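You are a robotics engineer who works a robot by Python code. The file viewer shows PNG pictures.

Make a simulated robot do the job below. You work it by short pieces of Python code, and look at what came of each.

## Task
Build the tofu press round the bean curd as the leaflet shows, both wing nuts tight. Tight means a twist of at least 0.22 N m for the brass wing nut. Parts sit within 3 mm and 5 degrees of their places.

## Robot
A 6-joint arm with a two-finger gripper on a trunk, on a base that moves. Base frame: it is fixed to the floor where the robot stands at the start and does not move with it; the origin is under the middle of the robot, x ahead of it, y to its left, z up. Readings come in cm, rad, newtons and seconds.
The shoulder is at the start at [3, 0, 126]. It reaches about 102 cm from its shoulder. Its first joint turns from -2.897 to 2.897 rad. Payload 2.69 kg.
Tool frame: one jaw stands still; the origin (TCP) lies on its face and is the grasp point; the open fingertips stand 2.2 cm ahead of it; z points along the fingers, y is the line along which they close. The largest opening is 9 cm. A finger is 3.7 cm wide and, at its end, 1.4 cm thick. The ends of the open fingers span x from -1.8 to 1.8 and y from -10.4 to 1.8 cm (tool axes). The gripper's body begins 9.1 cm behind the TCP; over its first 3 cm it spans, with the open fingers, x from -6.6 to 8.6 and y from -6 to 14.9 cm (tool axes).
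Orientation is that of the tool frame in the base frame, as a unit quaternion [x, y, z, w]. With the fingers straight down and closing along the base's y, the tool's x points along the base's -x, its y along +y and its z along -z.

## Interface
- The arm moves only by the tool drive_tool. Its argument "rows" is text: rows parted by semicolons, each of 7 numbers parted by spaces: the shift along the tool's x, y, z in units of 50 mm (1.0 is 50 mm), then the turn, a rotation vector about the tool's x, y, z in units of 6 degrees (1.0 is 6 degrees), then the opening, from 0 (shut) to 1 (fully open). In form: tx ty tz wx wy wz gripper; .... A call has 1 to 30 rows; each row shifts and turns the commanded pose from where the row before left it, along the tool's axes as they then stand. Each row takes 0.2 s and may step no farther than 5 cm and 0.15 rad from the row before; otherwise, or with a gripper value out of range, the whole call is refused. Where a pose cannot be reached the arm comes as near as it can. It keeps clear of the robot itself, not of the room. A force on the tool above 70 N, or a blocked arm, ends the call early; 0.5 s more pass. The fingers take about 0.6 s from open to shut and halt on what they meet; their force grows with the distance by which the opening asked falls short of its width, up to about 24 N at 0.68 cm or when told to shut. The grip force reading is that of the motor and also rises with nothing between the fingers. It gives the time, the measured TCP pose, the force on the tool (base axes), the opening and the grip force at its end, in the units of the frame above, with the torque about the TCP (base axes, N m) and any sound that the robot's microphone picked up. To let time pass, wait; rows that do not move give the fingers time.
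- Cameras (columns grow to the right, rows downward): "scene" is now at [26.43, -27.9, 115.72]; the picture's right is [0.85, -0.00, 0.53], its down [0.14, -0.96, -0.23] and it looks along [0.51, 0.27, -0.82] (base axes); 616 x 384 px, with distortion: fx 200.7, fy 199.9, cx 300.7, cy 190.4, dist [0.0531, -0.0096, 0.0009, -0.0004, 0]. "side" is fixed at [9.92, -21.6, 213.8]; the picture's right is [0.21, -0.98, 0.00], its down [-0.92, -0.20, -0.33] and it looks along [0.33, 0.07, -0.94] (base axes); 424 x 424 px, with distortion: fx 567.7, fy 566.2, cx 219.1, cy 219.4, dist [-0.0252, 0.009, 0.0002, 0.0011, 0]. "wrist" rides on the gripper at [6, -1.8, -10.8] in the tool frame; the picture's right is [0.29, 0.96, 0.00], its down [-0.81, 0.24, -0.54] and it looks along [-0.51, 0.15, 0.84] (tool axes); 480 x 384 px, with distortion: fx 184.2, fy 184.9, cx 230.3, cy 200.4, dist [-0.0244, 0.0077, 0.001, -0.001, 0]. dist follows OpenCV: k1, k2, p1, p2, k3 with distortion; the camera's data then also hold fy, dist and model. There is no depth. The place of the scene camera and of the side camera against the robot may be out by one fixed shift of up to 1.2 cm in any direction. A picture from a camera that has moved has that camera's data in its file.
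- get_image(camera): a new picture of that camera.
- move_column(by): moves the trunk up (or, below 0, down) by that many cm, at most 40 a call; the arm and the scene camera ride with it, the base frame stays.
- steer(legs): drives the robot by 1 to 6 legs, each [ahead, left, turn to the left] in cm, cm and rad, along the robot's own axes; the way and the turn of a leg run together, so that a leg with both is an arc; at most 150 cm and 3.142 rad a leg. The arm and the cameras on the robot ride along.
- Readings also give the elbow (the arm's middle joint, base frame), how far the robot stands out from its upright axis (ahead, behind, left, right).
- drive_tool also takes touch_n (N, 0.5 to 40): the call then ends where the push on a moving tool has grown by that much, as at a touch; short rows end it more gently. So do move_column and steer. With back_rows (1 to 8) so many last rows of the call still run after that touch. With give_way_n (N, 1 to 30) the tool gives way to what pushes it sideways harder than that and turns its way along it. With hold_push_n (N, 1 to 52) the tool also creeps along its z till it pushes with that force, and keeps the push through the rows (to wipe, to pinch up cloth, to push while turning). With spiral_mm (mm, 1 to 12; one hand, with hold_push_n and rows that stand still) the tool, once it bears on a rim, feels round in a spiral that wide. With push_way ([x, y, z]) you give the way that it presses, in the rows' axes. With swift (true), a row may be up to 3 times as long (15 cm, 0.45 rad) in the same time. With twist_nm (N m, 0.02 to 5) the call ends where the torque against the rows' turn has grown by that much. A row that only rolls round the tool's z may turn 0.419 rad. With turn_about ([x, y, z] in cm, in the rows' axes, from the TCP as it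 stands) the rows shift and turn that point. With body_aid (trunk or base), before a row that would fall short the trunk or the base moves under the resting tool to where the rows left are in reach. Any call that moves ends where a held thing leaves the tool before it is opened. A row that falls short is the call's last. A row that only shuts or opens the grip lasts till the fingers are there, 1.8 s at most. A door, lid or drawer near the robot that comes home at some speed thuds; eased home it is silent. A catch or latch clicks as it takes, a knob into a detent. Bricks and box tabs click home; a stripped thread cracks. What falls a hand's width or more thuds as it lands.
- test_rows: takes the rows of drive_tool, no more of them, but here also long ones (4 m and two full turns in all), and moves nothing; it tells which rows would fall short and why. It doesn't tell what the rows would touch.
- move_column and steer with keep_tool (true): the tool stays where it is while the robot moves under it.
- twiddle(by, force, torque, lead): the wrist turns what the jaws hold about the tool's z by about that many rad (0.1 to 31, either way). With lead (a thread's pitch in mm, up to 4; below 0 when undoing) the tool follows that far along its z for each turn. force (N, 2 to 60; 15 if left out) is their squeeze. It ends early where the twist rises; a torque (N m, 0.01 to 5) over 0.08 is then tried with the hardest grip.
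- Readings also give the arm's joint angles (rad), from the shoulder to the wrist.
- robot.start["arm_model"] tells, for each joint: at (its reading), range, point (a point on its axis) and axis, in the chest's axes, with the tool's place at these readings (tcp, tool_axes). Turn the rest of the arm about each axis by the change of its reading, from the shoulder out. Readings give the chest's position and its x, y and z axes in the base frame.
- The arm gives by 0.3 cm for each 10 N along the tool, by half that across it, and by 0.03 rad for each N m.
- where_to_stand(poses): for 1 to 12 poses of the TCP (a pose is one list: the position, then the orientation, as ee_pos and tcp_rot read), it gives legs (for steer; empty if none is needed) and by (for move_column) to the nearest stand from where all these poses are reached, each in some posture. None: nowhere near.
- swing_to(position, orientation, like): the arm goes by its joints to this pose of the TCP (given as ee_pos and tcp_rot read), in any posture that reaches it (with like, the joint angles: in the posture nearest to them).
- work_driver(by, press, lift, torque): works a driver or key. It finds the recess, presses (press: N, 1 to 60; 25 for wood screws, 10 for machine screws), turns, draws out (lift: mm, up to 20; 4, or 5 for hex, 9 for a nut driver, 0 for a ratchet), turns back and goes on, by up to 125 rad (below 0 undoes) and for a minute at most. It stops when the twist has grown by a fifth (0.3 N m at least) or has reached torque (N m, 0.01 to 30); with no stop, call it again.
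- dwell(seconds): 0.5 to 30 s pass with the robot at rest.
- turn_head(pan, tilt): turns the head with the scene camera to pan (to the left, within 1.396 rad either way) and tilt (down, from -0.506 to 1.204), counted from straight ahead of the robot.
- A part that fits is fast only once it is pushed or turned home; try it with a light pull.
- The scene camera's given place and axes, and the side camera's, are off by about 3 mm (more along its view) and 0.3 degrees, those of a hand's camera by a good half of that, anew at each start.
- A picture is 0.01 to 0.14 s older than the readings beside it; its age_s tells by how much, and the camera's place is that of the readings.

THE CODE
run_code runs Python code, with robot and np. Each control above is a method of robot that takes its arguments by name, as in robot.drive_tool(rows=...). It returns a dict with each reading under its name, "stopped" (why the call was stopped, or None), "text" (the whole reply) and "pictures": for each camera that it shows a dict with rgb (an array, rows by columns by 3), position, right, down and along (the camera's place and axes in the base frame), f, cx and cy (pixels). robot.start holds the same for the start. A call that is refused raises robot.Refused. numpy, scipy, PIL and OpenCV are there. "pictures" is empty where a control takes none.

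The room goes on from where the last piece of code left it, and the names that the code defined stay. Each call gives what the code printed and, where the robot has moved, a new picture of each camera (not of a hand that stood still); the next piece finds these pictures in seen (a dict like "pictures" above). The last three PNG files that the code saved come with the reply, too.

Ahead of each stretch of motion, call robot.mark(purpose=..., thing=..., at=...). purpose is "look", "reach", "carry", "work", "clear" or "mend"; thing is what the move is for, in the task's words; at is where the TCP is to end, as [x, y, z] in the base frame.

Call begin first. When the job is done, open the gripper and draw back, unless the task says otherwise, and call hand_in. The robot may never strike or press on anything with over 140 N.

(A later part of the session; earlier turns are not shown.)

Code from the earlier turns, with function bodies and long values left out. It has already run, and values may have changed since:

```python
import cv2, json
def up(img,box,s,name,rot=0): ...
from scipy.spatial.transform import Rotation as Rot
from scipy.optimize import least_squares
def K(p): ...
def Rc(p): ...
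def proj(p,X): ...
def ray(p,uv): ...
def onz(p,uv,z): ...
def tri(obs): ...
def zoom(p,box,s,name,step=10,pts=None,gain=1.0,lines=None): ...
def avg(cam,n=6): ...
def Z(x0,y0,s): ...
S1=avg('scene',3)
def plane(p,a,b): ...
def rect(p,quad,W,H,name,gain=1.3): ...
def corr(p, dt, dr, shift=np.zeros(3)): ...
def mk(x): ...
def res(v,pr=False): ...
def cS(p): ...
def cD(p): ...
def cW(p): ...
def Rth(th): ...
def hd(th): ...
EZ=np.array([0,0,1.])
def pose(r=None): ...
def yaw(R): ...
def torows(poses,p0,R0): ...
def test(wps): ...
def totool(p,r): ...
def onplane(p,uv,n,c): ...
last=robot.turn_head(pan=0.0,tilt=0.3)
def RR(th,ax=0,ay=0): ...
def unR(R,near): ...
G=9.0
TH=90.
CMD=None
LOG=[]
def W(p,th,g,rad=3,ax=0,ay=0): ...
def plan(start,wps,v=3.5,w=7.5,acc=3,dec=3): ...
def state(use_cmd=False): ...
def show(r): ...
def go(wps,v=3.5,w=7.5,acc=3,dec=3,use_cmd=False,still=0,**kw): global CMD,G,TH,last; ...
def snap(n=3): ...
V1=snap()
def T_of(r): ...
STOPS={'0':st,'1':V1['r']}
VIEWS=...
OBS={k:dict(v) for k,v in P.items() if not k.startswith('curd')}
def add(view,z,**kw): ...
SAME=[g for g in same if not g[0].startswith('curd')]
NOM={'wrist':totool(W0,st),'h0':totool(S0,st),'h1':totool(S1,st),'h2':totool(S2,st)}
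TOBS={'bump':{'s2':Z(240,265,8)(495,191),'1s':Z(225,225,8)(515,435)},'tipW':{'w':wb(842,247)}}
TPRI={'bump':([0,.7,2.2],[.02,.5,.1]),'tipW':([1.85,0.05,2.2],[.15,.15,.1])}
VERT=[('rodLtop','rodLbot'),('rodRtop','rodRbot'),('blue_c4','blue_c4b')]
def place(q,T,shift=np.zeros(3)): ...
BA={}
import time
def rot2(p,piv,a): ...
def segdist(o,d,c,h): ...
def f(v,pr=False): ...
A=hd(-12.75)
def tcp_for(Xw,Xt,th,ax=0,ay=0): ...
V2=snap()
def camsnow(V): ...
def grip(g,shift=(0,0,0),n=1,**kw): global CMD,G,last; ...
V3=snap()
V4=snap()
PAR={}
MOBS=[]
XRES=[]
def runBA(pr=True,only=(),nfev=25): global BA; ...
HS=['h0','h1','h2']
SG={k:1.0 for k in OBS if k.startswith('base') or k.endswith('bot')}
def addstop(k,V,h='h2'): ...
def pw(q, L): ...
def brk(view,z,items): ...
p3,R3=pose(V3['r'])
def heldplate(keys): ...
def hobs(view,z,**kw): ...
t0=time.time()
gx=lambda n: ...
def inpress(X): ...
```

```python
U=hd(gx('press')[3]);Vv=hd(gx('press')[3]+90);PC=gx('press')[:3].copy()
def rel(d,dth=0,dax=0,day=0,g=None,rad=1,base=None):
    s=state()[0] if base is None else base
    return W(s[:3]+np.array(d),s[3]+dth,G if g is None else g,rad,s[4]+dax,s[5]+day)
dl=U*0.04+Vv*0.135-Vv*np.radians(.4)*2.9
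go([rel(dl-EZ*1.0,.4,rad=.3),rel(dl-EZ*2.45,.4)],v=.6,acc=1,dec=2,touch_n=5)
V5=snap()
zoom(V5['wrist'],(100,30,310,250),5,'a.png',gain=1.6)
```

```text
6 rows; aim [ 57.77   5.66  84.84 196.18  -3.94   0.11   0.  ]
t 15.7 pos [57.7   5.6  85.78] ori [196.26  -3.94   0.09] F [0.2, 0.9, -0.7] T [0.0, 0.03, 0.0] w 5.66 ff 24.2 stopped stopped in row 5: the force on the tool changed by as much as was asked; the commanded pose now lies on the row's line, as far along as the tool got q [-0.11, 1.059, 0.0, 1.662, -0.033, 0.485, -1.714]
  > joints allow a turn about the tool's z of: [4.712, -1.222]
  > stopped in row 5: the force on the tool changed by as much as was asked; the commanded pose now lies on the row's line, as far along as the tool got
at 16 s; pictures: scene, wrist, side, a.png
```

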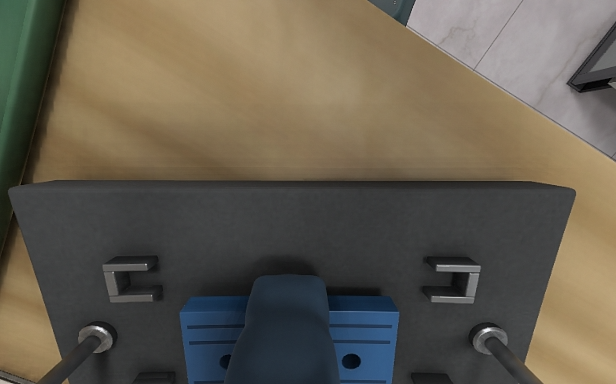

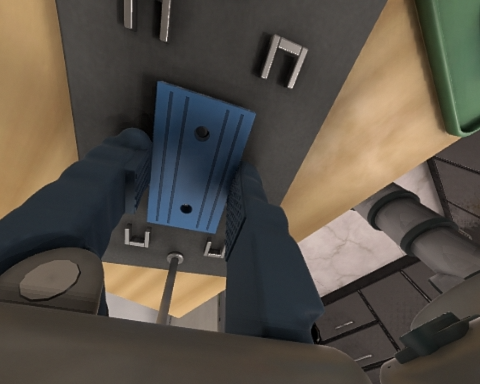

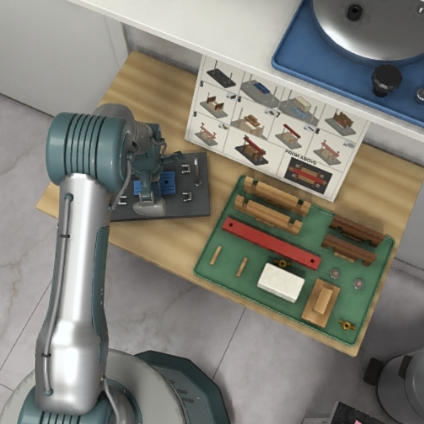

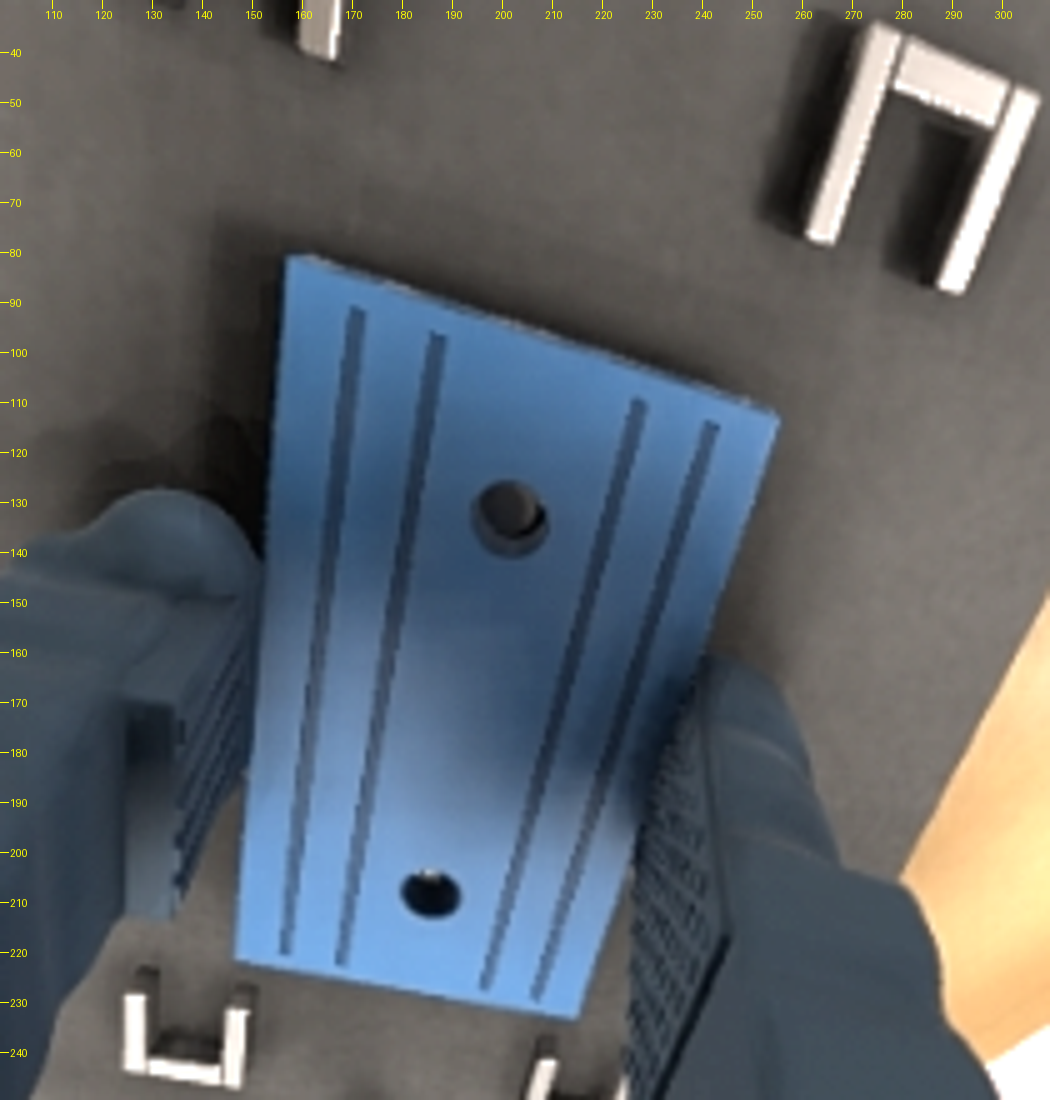

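```python
from scipy.ndimage import map_coordinates, gaussian_filter
def circ(c,r,n=24,ax=(np.array([1.,0,0]),np.array([0,1.,0]))):
    t=np.linspace(0,2*np.pi,n+1); return np.array(c)+np.outer(np.cos(t),ax[0])*r+np.outer(np.sin(t),ax[1])*r
def edge_find(img,cam,X,D,sr=2.5,thr=6,pol=None,ch=None):
    """X: Nx3 points on edges, D: Nx3 edge directions. returns found uv, normals, ok"""
    uv=proj(cam,X); t=proj(cam,X+D*0.02)-uv; t/=np.linalg.norm(t,axis=1,keepdims=True); n=np.c_[-t[:,1],t[:,0]]
    s=np.arange(-sr-1,sr+1.01,.125); I=img.astype(float)
    prof=0
    for o in(-.7,0,.7):
        q=uv[:,None,:]+s[None,:,None]*n[:,None,:]+o*t[:,None,:]
        prof=prof+np.stack([map_coordinates(I[...,c],[q[...,1],q[...,0]],order=1,mode='nearest') for c in range(3)],-1)/3
    d=(prof[:,12:]-prof[:,:-12])/1.5; ss=s[6:-6]
    m=np.linalg.norm(d,axis=2)/np.sqrt(3) if pol is None else np.maximum(0,pol*(d.mean(2) if ch is None else d@np.array(ch,float)))
    m=gaussian_filter(m,(0,2)); k=m.argmax(1); H,Wd=img.shape[:2]
    ok=(m.max(1)>thr)&(k>0)&(k<len(ss)-1)&(uv[:,0]>3)&(uv[:,0]<Wd-4)&(uv[:,1]>3)&(uv[:,1]<H-4)&(((X-cam['position'])@cam['along'])>1)
    return uv+ss[k][:,None]*n,n,ok
def segs2pts(segs,step=.2,trim=.1):
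    X=[];D=[]
    for a,b in segs:
        a=np.array(a,float);b=np.array(b,float);L=np.linalg.norm(b-a);d=(b-a)/L
        for t in np.linspace(trim,L-trim,max(1,int((L-2*trim)/step)+1)) if L>2.5*trim else [L/2]: X.append(a+d*t);D.append(d)
    return np.array(X),np.array(D)
def brk_segs():
    b=gx('brk');h=b[7];S=[]
    for su in(-1,1):
        for sv in(-1,1):
            pl=[(b[0],b[4]),(b[0],b[6]),(b[3],b[6]),(b[3],b[4]),(b[2],b[4]),(b[2],b[5]),(b[1],b[5]),(b[1],b[4]),(b[0],b[4])]
            pl=[(su*u,sv*v,h) for u,v in pl]
            if su*sv>0: pl=pl[::-1]
            S+=list(zip(pl[:-1],pl[1:]))
    return S
def rigcams(T,h='h2'): return place(BA['M']['wrist'],T),place(BA['M'][h],T,BA['s'])
def locate(V,segsW,h='h2',pol=None,masks=(None,None),srs=(4,2.5,1.5),name=None,thr=12):
    """refine hand pose so that world segments fit both hand cameras"""
    X,D=segs2pts(segsW); p,R=pose(V['r']); d=np.zeros(6)
    mk=lambda d:(p+d[:3],Rot.from_rotvec(d[3:]).as_matrix()@R)
    for sr in srs:
        F=[]
        for cam,img,mask in zip(rigcams(mk(d),h),(V['wrist']['rgb'],V['scene']['rgb']),masks):
            q,n,ok=edge_find(img,cam,X,D,sr,thr,pol)
            if mask is not None: ok&=mask(X)
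            F.append((q[ok],n[ok],X[ok]))
        def f(d): return np.concatenate([((proj(c,x)-q)*n).sum(1)/.5 for c,(q,n,x) in zip(rigcams(mk(d),h),F) if len(x)]+[d/np.r_[[.07]*3,[.003]*3]])
        s=least_squares(f,d,loss='cauchy'); d=s.x
    print('locate d',np.round(d,3),'n',[len(a[0]) for a in F],'med',np.round(np.median(np.abs(s.fun))*.5,2))
    return mk(d)
def brkW(): return [tuple(pw(gx('press'),[a,b])) for a,b in brk_segs()]
T4=locate(V4,brkW(),pol=1); T4=locate(V4,brkW(),pol=-1); print(np.round(gx('T4'),3))
```

```text
locate d [-0.103 -0.034 -0.188 -0.02  -0.03  -0.021] n [52, 44] med 0.28
locate d [-0.03  -0.003  0.    -0.001  0.003  0.   ] n [196, 186] med 0.14
[-0.036  0.005 -0.002 -0.002  0.002 -0.001]
at 16 s; pictures: none, as the robot has not moved
```

```python
T5=locate(V5,brkW(),pol=-1)
H=heldplate(['blueH1','blueH2','blue_c1','blue_c2','blue_c3','blue_c4','blue_c4b'])(gx,{'4':T5})
print(np.round(inpress(H),2))
cw,cs=rigcams(T5)
L=[proj(cw,circ(H[i],.45)) for i in(0,1)]+[proj(cw,circ(H[i]-EZ*.9,.45)) for i in(0,1)]
pins=pw(gx('press'),[[0,3,.7],[0,-3,.7]])
zoom(V5['wrist'],(185,117,220,150),28,'a.png',gain=2.5,step=5)
zoom(V5['wrist'],(185,117,220,150),28,'b.png',gain=2.5,step=5,lines=L,pts=proj(cw,pins))
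zoom(V4['wrist'],(185,117,220,150),28,'c.png',gain=2.5,step=5,pts=proj(rigcams(T4)[0],pins))
```

```text
locate d [-0.017 -0.023  0.033 -0.003  0.005  0.   ] n [182, 108] med 0.25
[[-0.08  2.93  1.59]
 [-0.07 -3.06  1.62]
 [-2.96  4.99  1.6 ]
 [ 2.81  5.01  1.55]
 [ 2.82 -5.13  1.6 ]
 [-2.95 -5.13  1.66]
 [-2.97 -5.13  0.75]]
at 16 s; pictures: a.png, b.png, c.png
```

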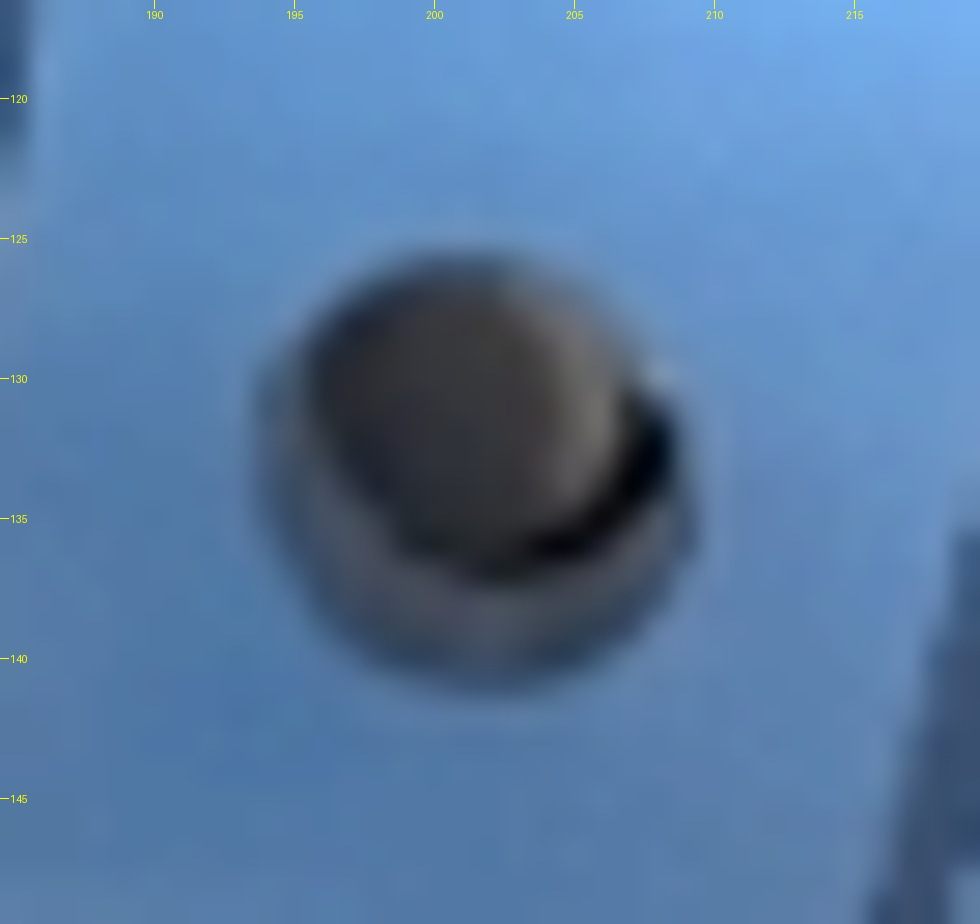

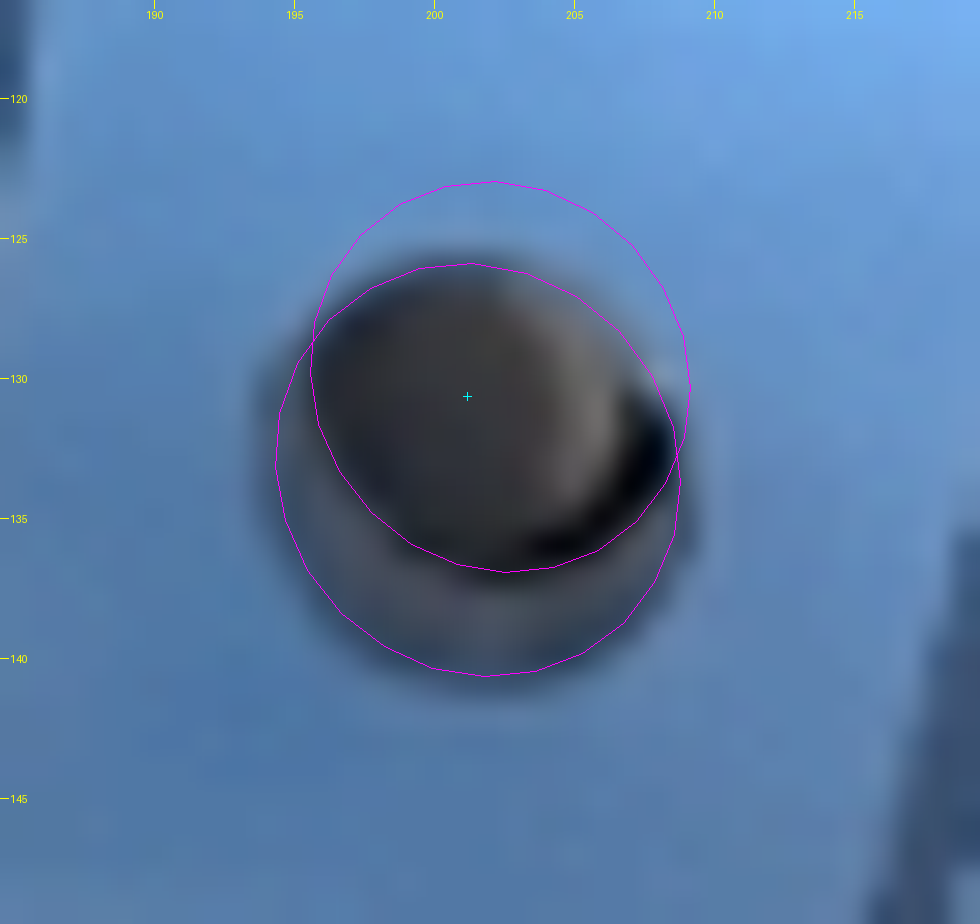

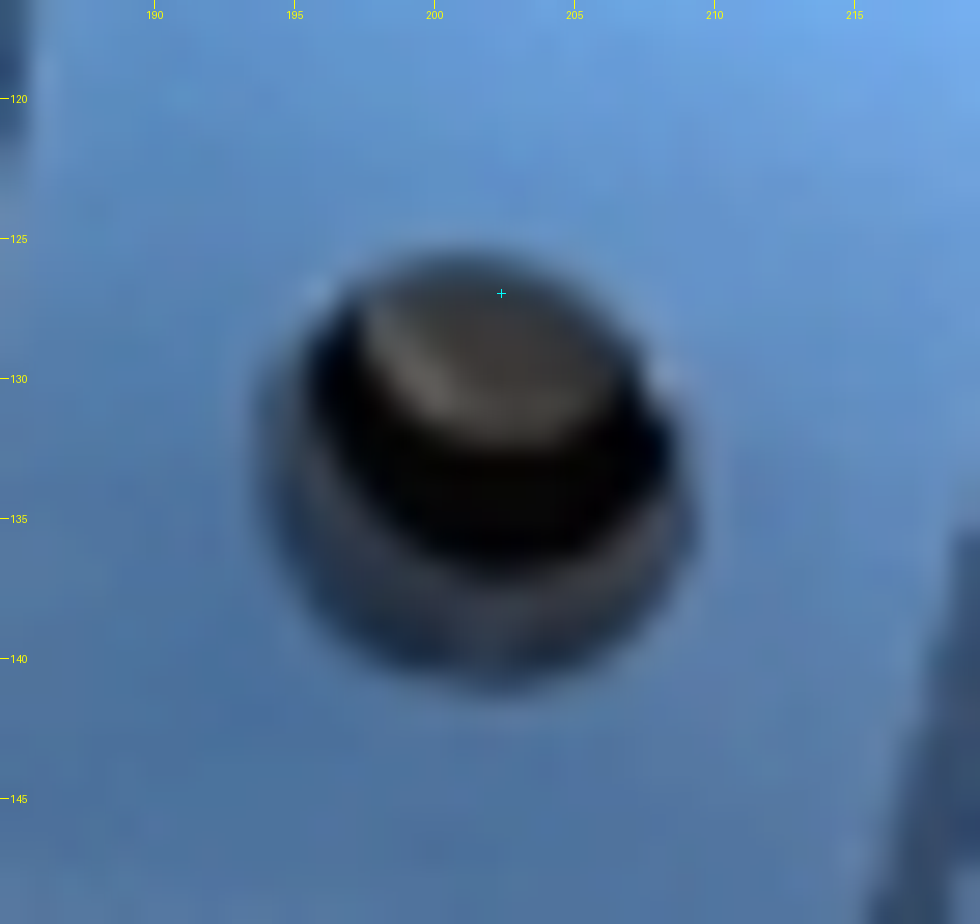

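```python
def down_way():
    p,R=pose(); return [float(x) for x in R.T@(-EZ)]
def slide(d,n=2,still=6,**kw):
    global last,CMD
    p,R=pose(); s=R.T@np.array(d,float)/5/n
    rows='; '.join([f'{s[0]:.5f} {s[1]:.5f} {s[2]:.5f} 0 0 0 {G/9:.4f}']*n+[f'0 0 0 0 0 0 {G/9:.4f}']*still)
    last=robot.drive_tool(rows=rows,**kw); CMD=None; show(last); return last
slide(U*0.09+Vv*0.055,n=1,still=7,hold_push_n=5,push_way=down_way())
V6=snap()
T6=locate(V6,brkW(),pol=-1)
print(np.round(inpress(heldplate(['blueH1','blueH2','blue_c1','blue_c2','blue_c3','blue_c4','blue_c4b'])(gx,{'4':T6})),2))
zoom(V6['wrist'],(100,30,310,250),5,'a.png',gain=1.6)
```

```text
t 17.4 pos [57.82  5.76 84.96] ori [196.19  -3.74  -0.2 ] F [-1.0, -0.7, 3.9] T [0.18, -0.05, -0.01] w 5.66 ff 24.2 stopped None q [-0.108, 1.077, 0.0, 1.649, -0.021, 0.476, -1.728]
  > mean force: [-0.32, -0.11, 1.62]
  > joints allow a turn about the tool's z of: [4.712, -1.222]
locate d [-0.026 -0.12   0.149 -0.003  0.004  0.002] n [176, 108] med 0.23
[[ 0.05  2.97  0.92]
 [ 0.06 -3.03  0.91]
 [-2.83  5.03  0.92]
 [ 2.94  5.05  0.9 ]
 [ 2.96 -5.09  0.89]
 [-2.82 -5.1   0.93]
 [-2.83 -5.09  0.02]]
at 17 s; pictures: scene, wrist, side, a.png
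```

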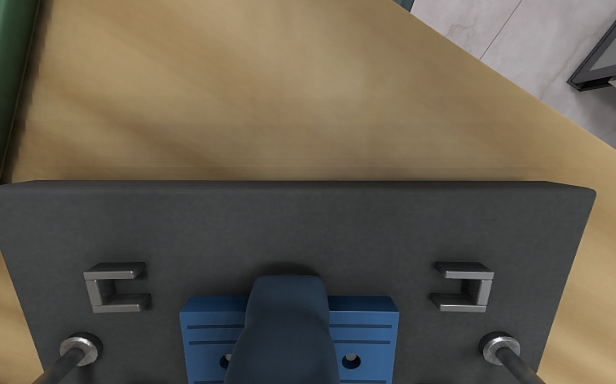

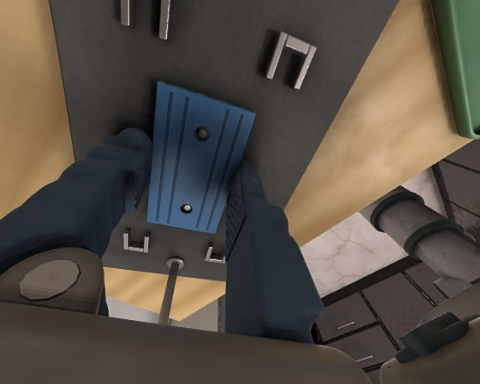

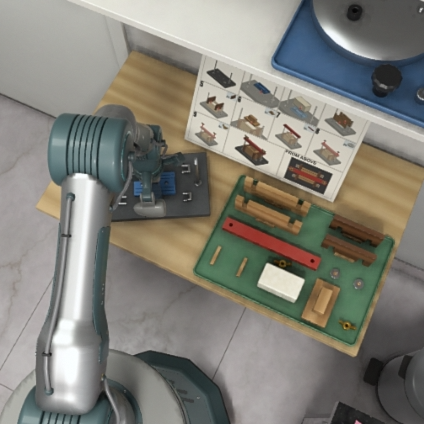

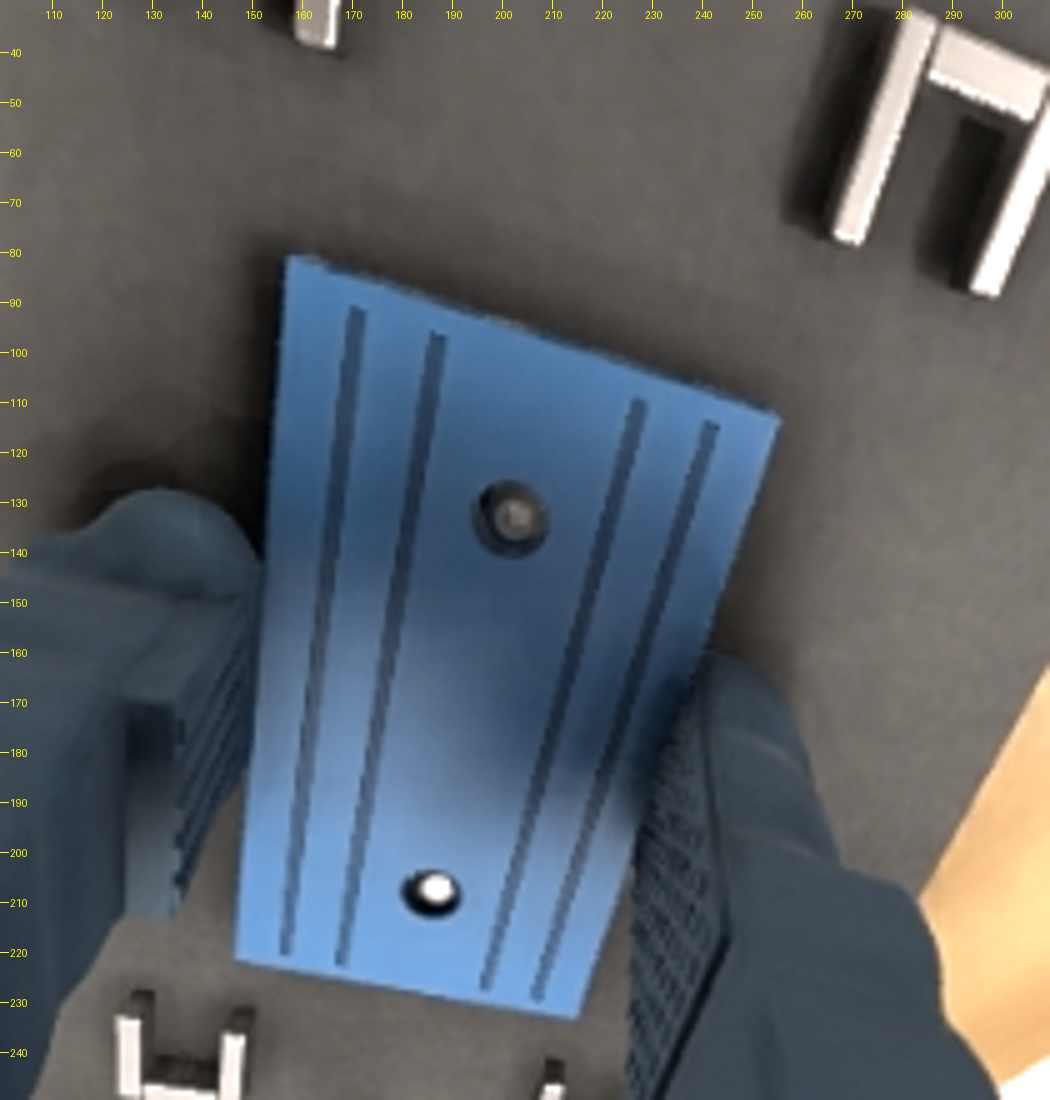

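```python
import itertools
def box_edges(c,R,half,campos,r=0.,sil_only=True,step=.3,trim=.25):
    half=np.array(half,float)-r; X=[];D=[];ID=[]
    lc=R.T@(campos-c)
    for ax in range(3):
        j,k=[i for i in range(3) if i!=ax]
        for sj,sk in itertools.product((-1,1),(-1,1)):
            fj=sj*lc[j]>half[j]; fk=sk*lc[k]>half[k]
            if (fj!=fk) or (fj and fk and not sil_only): ID.append((ax,j,k,sj,sk,fj!=fk))
    return ID
def box_pts(c,R,half,campos,r,ID,N):
    half=np.array(half,float)-r; X=[];D=[]
    for (ax,j,k,sj,sk,sil),n in zip(ID,N):
        L=np.zeros((n,3)); L[:,ax]=np.linspace(-1,1,n+2)[1:-1]*half[ax]; L[:,j]=sj*half[j]; L[:,k]=sk*half[k]
        P_=c+L@R.T; d=R[:,ax]; out=R[:,j]*sj+R[:,k]*sk
        if sil:
            nn=np.cross(d,P_[0]-campos); nn/=np.linalg.norm(nn); nn*=np.sign(nn@out)
        else: nn=out/np.sqrt(2)
        X.append(P_+r*nn); D.append(np.tile(d,(n,1)))
    return np.vstack(X),np.vstack(D)
def Rz(a): return Rot.from_euler('z',a,degrees=True).as_matrix()
def fit_box(views,fn,x0,sg,srs=(4,2.5,1.5),sil_only=True,thr=8,keep=None,draw=None):
    """fn(x)->list of (c,R,half,r); views: list of (cam,img)"""
    x0=np.array(x0,float); x=x0.copy()
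    for sr in srs:
        F=[]
        for vi,(cam,img) in enumerate(views):
            for bi,(c,R,half,r) in enumerate(fn(x)):
                ID=box_edges(c,R,half,cam['position'],r,sil_only); N=[max(2,int(2*half[i[0]]/.3)) for i in ID]
                X,D=box_pts(c,R,half,cam['position'],r,ID,N); q,n,ok=edge_find(img,cam,X,D,sr,thr)
                if keep is not None: ok&=keep(vi,cam,X,q)
                if ok.any(): F.append((vi,bi,ID,N,q[ok],n[ok],ok))
        def f(x):
            Bx=fn(x); o=[(x-x0)/np.array(sg)]
            for vi,bi,ID,N,q,n,ok in F:
                cam=views[vi][0]; c,R,half,r=Bx[bi]
                o.append(((proj(cam,box_pts(c,R,half,cam['position'],r,ID,N)[0][ok])-q)*n).sum(1)/.5)
            return np.concatenate(o)
        s=least_squares(f,x,loss='cauchy'); x=s.x
    print('fit',np.round(x,3),'n',len(s.fun),'med px',np.round(np.median(np.abs(s.fun))*.5,2)); return x
def box_lines(cam,boxes):
    L=[]
    for c,R,half,r in boxes:
        ID=box_edges(c,R,half,cam['position'],r,False)
        for i in ID: L.append(proj(cam,box_pts(c,R,half,cam['position'],r,[i],[30])[0]))
    return L
def vw(n): return BA['C'][n],VIEWS[n][2]['rgb']
tv=[vw(n) for n in('d','s','s1','s2','1s','1w')]
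curdfn=lambda x:[(np.array([x[0],x[1],(x[2]+x[3])/2]),Rz(x[4]),(x[5]/2,x[6]/2,(x[3]-x[2])/2),x[7])]
xc=fit_box(tv,curdfn,[42.45,-28.9,80.6,85.4,-12.3,5.3,9.6,.3],[1,1,1,1,3,1,1,.1],thr=20)
zoom(tv[4][1],(0,200,240,384),5,'a.png',lines=box_lines(tv[4][0],curdfn(xc)))
zoom(tv[3][1],(400,20,540,160),7,'b.png',lines=box_lines(tv[3][0],curdfn(xc)))
zoom(S1,(0,215,70,300),12,'c.png',gain=1.5,step=5)
```

```text
fit [ 42.608 -28.905  80.605  85.037 -12.726   5.365   9.772   0.366] n 572 med px 0.12
at 17 s; pictures: a.png, b.png, c.png
```

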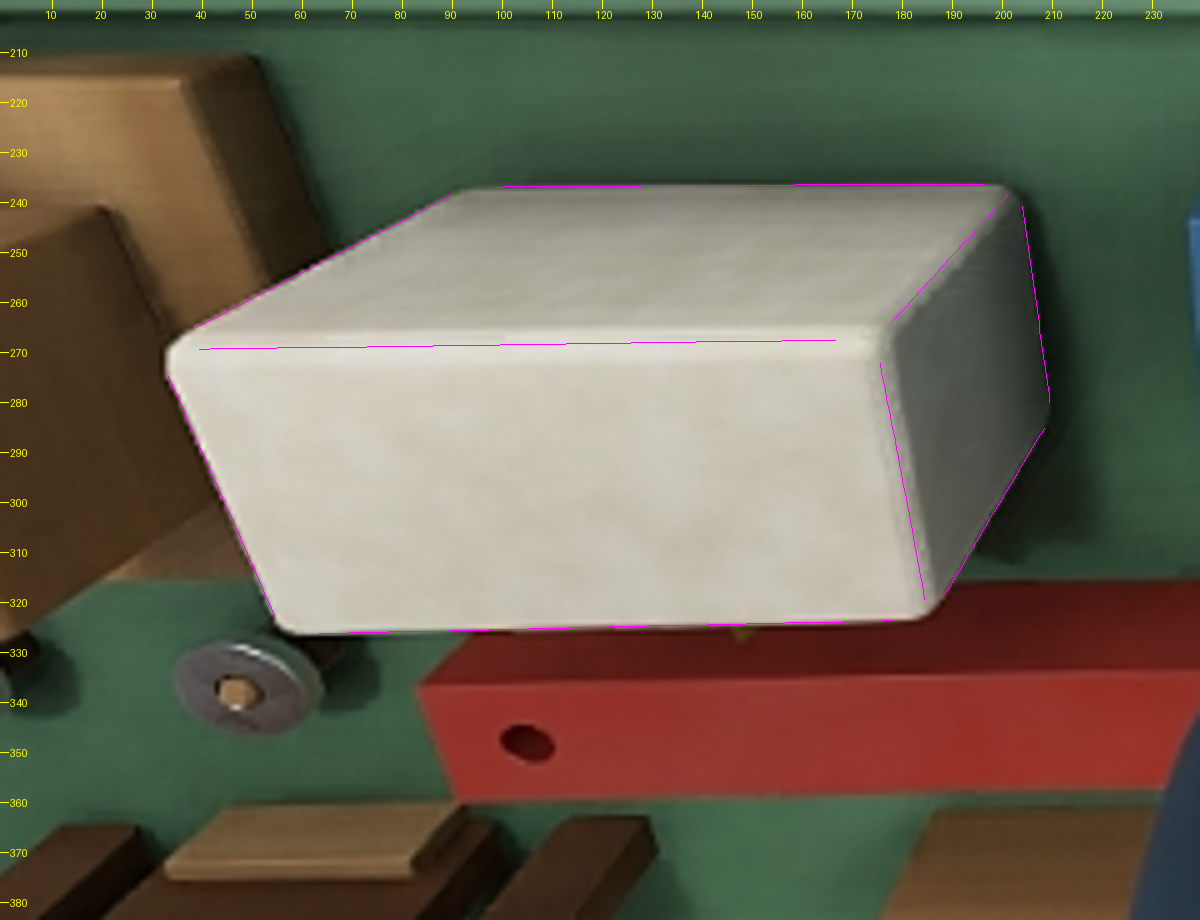

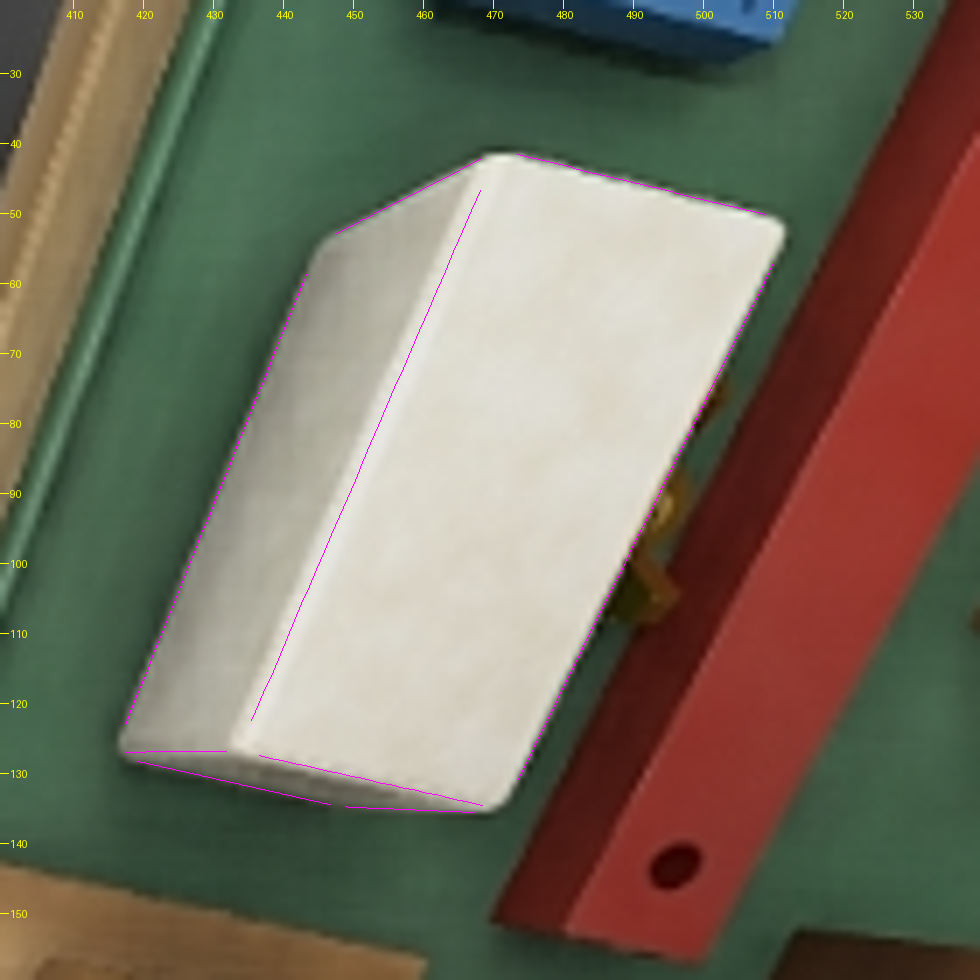

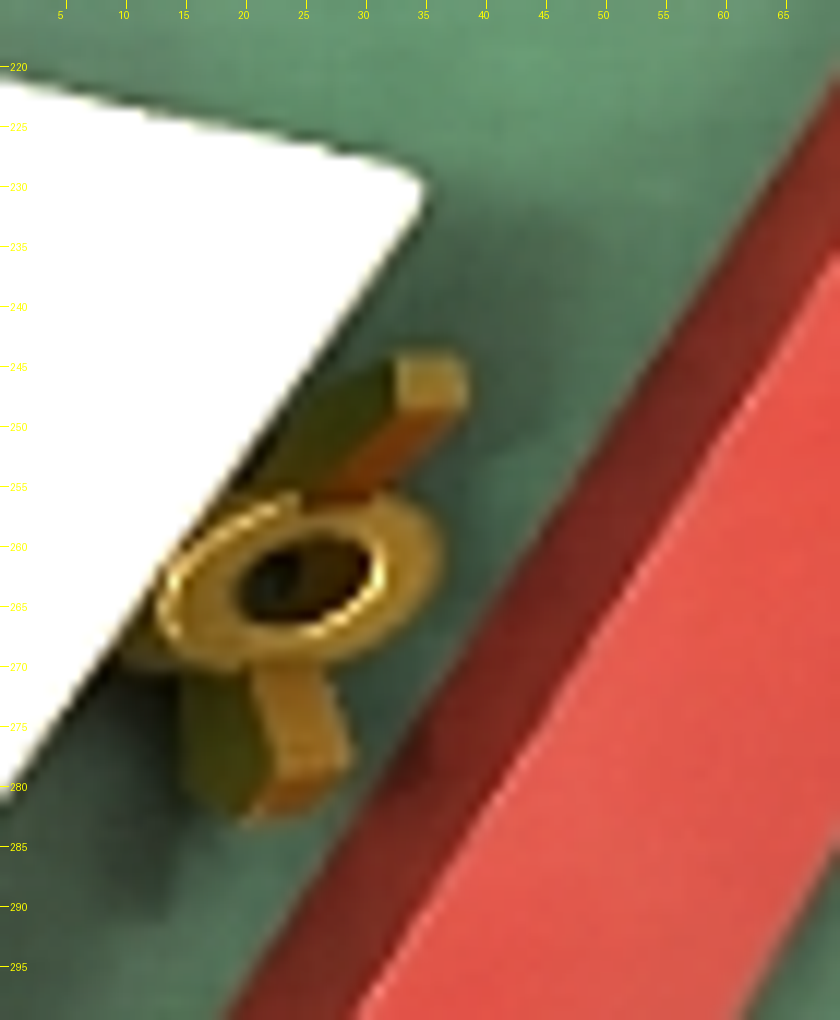

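```python
RC=Rth(90)
RC=RC@pose(STOPS['0'])[1].T@RR(167.3); print(np.round(unR(RC,167),2),np.round(unR(pose(V1['r'])[1],167),2))
RC=RC@pose(V1['r'])[1].T@RR(167.25,-4); print(np.round(unR(RC,167),2),np.round(unR(pose(V2['r'])[1],167),2),np.round(unR(pose(V3['r'])[1],167),2))
RC=RC@pose(V3['r'])[1].T@RR(196,-3.6); print(np.round(unR(RC,196),2),np.round(unR(pose(V4['r'])[1],196),2))
e=unR(pose(V4['r'])[1],196); RC=RC@pose(V4['r'])[1].T@RR(e[0]+.4,e[1],e[2]); print(np.round(unR(RC,196),2),np.round(unR(pose(V5['r'])[1],196),2),np.round(unR(pose(V6['r'])[1],196),2))
```

```text
[167.41   0.16   0.2 ] [167.5   -0.13   0.34]
[167.17  -3.71  -0.14] [167.25  -3.78  -0.23] [167.25  -3.47  -0.43]
[195.93  -3.95   0.13] [195.78  -3.94   0.11]
[196.33  -3.95   0.13] [196.26  -3.94   0.09] [196.19  -3.74  -0.2 ]
at 17 s; pictures: none, as the robot has not moved
```

```python
def state(p=None):
    p=pose()[0] if p is None else np.array(p,float)
    return np.r_[p,unR(RC,TH),G],p,RC
def go(wps,v=3.5,w=7.5,acc=3,dec=3,p=None,still=0,pre=None,**kw):
    """pre: list of (shift_world, opening) rows run before the path"""
    global last,G,TH,RC
    s,p0,R0=state(p); head=[]
    for d,g in (pre or []):
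        s=s.copy(); s[:3]+=d; s[6]=g; head.append(s)
    tr=plan(s,wps,v,w,acc,dec)
    tr=np.vstack(head+[tr]+[tr[-1:]]*still)
    assert len(tr)<=30,len(tr)
    poses=[(x[:3],RR(*x[3:6]),x[6]) for x in tr]
    last=robot.drive_tool(rows=torows(poses,p0,R0),**kw)
    G=tr[-1][6]; TH=tr[-1][3]; RC=poses[-1][1]
    if last['stopped'] and Rot.from_matrix(RC.T@pose()[1]).magnitude()>.015: RC=pose()[1]; print('RC reset')
    print(len(tr),'rows; aim',np.round(tr[-1],2)); show(last); LOG.append(last); return last
def grip(g,shift=(0,0,0),n=1,**kw):
    global last,G
    s=np.array(shift,float)/5
    rows='; '.join([f'{s[0]:.5f} {s[1]:.5f} {s[2]:.5f} 0 0 0 {g/9:.4f}']*(1 if np.any(s) else 0)+[f'0 0 0 0 0 0 {g/9:.4f}']*n)
    last=robot.drive_tool(rows=rows,**kw); G=g; show(last); return last
def down_way(): return [float(x) for x in RC.T@(-EZ)]
def slide(d,n=2,still=6,**kw):
    global last
    s=RC.T@np.array(d,float)/5/max(n,1)
    rows='; '.join([f'{s[0]:.5f} {s[1]:.5f} {s[2]:.5f} 0 0 0 {G/9:.4f}']*n+[f'0 0 0 0 0 0 {G/9:.4f}']*still)
    last=robot.drive_tool(rows=rows,**kw); show(last); return last
TH=196
curdC=np.array([xc[0],xc[1],0.])
gp=curdC-A*(xc[5]/2+.55)+EZ*84.9
robot.mark(purpose="clear",thing="blue drain plate",at=[57.5,5.7,88.0])
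grip(6.8)
robot.mark(purpose="reach",thing="bean curd",at=[float(x) for x in gp])
p=T6[0]
go([W(p-U*.3+EZ*3.6,196,7,2.5,ax=-3),W([47.5,2.0,89.8],192,7,8),W(gp+EZ*5.2,167.27,7,3.2),W(gp,167.27,7)],p=p,v=3.6)
V7=snap()
T7=pose(); cw,cs=rigcams(T7)
xc2=fit_box([(cw,V7['wrist']['rgb']),(cs,V7['scene']['rgb'])],curdfn,xc,[.3,.3,.05,.1,1,.02,.02,.02],thr=20)
print('curd centre in tool',np.round(T7[1].T@(np.array([xc2[0],xc2[1],xc2[3]])-T7[0]),2))
zoom(V7['wrist'],(40,0,340,300),4,'a.png',gain=1.2,lines=box_lines(cw,curdfn(xc2)),step=20)
```

```text
t 19.0 pos [57.77  5.75 84.94] ori [196.19  -3.74  -0.2 ] F [-2.6, -0.5, 0.5] T [0.0, 0.02, -0.01] w 6.78 ff 0.0 stopped None q [-0.108, 1.077, 0.0, 1.651, -0.019, 0.478, -1.73]
  > mean force: [-1.23, -0.56, 0.66]
  > joints allow a turn about the tool's z of: [4.712, -1.222]
16 rows; aim [ 39.45 -28.19  84.9  167.27   0.     0.     7.  ]
t 23.0 pos [ 39.35 -28.16  84.61] ori [167.34  -0.14   0.18] F [-0.6, 0.4, -1.0] T [-0.01, 0.02, 0.02] w 6.96 ff 0.0 stopped None q [0.658, 0.988, 0.0, 2.0, -0.01, 0.152, -1.997]
  > joints allow a turn about the tool's z of: [5.061, -1.047]
fit [ 42.568 -28.936  80.657  85.025 -12.708   5.361   9.753   0.372] n 140 med px 0.11
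curd centre in tool [ 0.05 -3.31 -0.42]
at 23 s; pictures: scene, wrist, side, a.png
```

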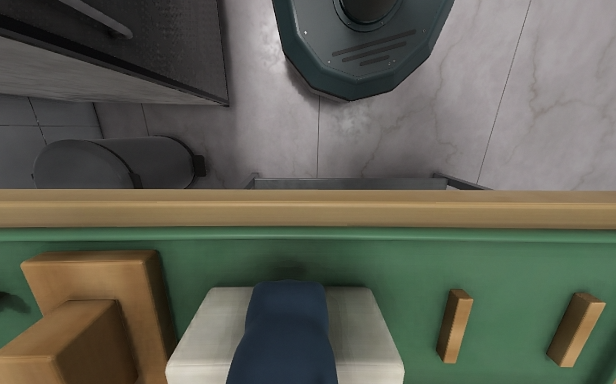

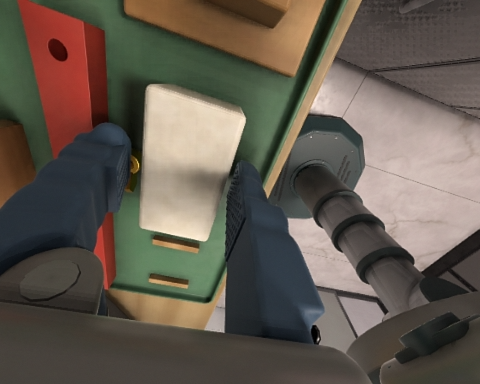

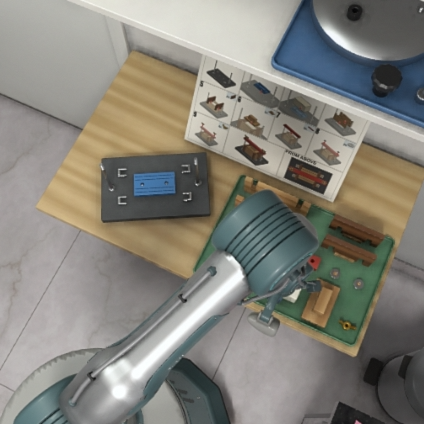

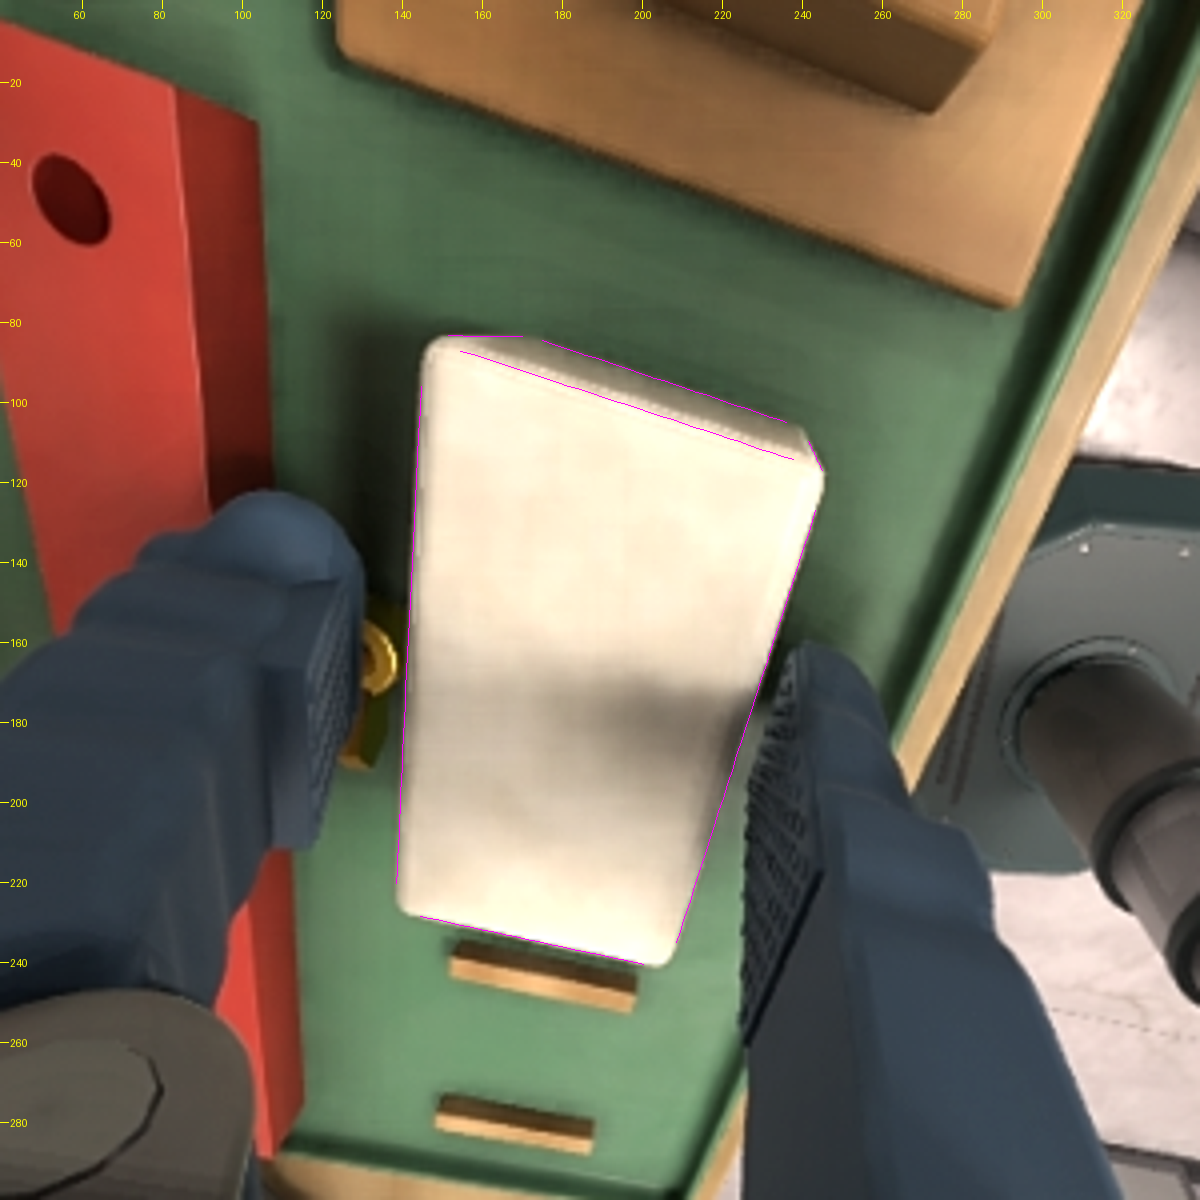

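```python
def rows_tool(lst,**kw):
    global last,G
    last=robot.drive_tool(rows='; '.join(f'{s[0]/5:.5f} {s[1]/5:.5f} {s[2]/5:.5f} 0 0 0 {g/9:.4f}' for s,g in lst),**kw); G=lst[-1][1]; show(last); return last
rows_tool([((0,-.35,-.15),6.4),((0,-.22,-.05),5.8),((0,0,0),5.1),((0,0,0),5.1)])
V8=snap()
```

```text
t 24.3 pos [ 39.94 -28.24  84.91] ori [167.41  -0.16   0.02] F [-0.6, -1.0, 1.1] T [-0.01, 0.01, -0.08] w 5.42 ff 9.3 stopped None q [0.651, 0.984, 0.0, 1.988, -0.007, 0.169, -1.995]
  > mean force: [0.37, 1.53, 1.24]
  > joints allow a turn about the tool's z of: [5.061, -1.047]
at 24 s; pictures: scene, wrist, side
```

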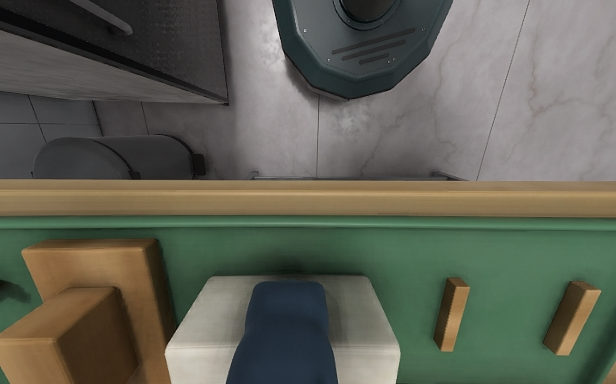

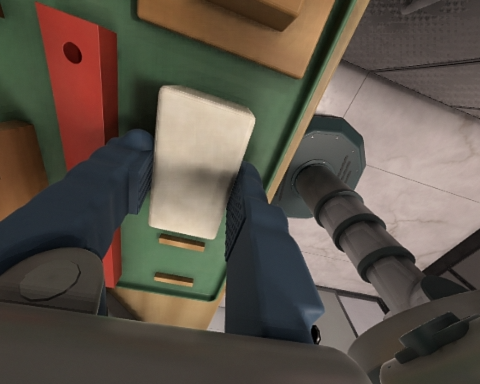

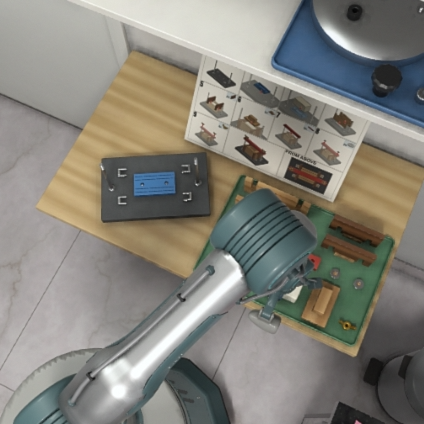

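```python
p=pose()[0]
hov=PC-U*2.7; hov[2]=89.4
robot.mark(purpose="carry",thing="bean curd",at=[*map(float,hov[:2]),88.1])
go([W(p+EZ*5.2,167.3,5.1,3.5),W([47.5,2.5,90.3],194,5.1,8),W(hov,196.23,5.1)],v=3.3)
V9=snap()
T9=locate(V9,brkW(),pol=-1)
cw,cs=rigcams(T9)
def heldbox(T,half,r):
    p,R=T
    return lambda x:[(p+R@x[:3],R@Rot.from_rotvec(np.radians(x[3:6])).as_matrix(),half,r)]
fn=heldbox(T9,(9.76/2,5.365/2,4.42/2),.37)
xh=fit_box([(cw,V9['wrist']['rgb']),(cs,V9['scene']['rgb'])],fn,[0.05,-2.7,2.1,0,0,0],[.3,.3,.3,3,3,3],thr=20)
def report(b):
    c,R,half,r=b; print('centre',np.round(inpress(c)[0],2),'ends',np.round(inpress([c+R[:,0]*half[0]+R[:,2]*half[2],c-R[:,0]*half[0]+R[:,2]*half[2]]),2).tolist(),'down',np.round([R[:,2]@U,R[:,2]@Vv],4),'yaw err',np.round((np.degrees(np.arctan2(R[1,0],R[0,0]))-gx('press')[3]+45)%90-45,2))
report(fn(xh)[0])
zoom(V9['wrist'],(40,0,340,300),4,'a.png',gain=1.0,lines=box_lines(cw,fn(xh)),step=20)
```

```text
17 rows; aim [ 57.82   5.72  89.4  196.23   0.     0.     5.1 ]
t 28.9 pos [57.8   5.66 89.39] ori [196.01   0.     0.  ] F [0.3, -1.1, -3.0] T [-0.01, 0.08, 0.0] w 5.35 ff 9.3 stopped None q [-0.103, 0.965, 0.0, 1.747, -0.002, 0.428, -1.747]
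  > joints allow a turn about the tool's z of: [4.712, -1.222]
locate d [ 0.042 -0.06  -0.019  0.001  0.007  0.003] n [139, 152] med 0.16
fit [ 0.146 -2.749  2.062  0.333 -0.016 -0.112] n 182 med px 0.13
centre [ 0.03 -0.26  4.36] ends [[0.03, -5.14, 2.14], [0.02, 4.62, 2.17]] down [-0.001   0.0029] yaw err 0.06
at 29 s; pictures: scene, wrist, side, a.png
```

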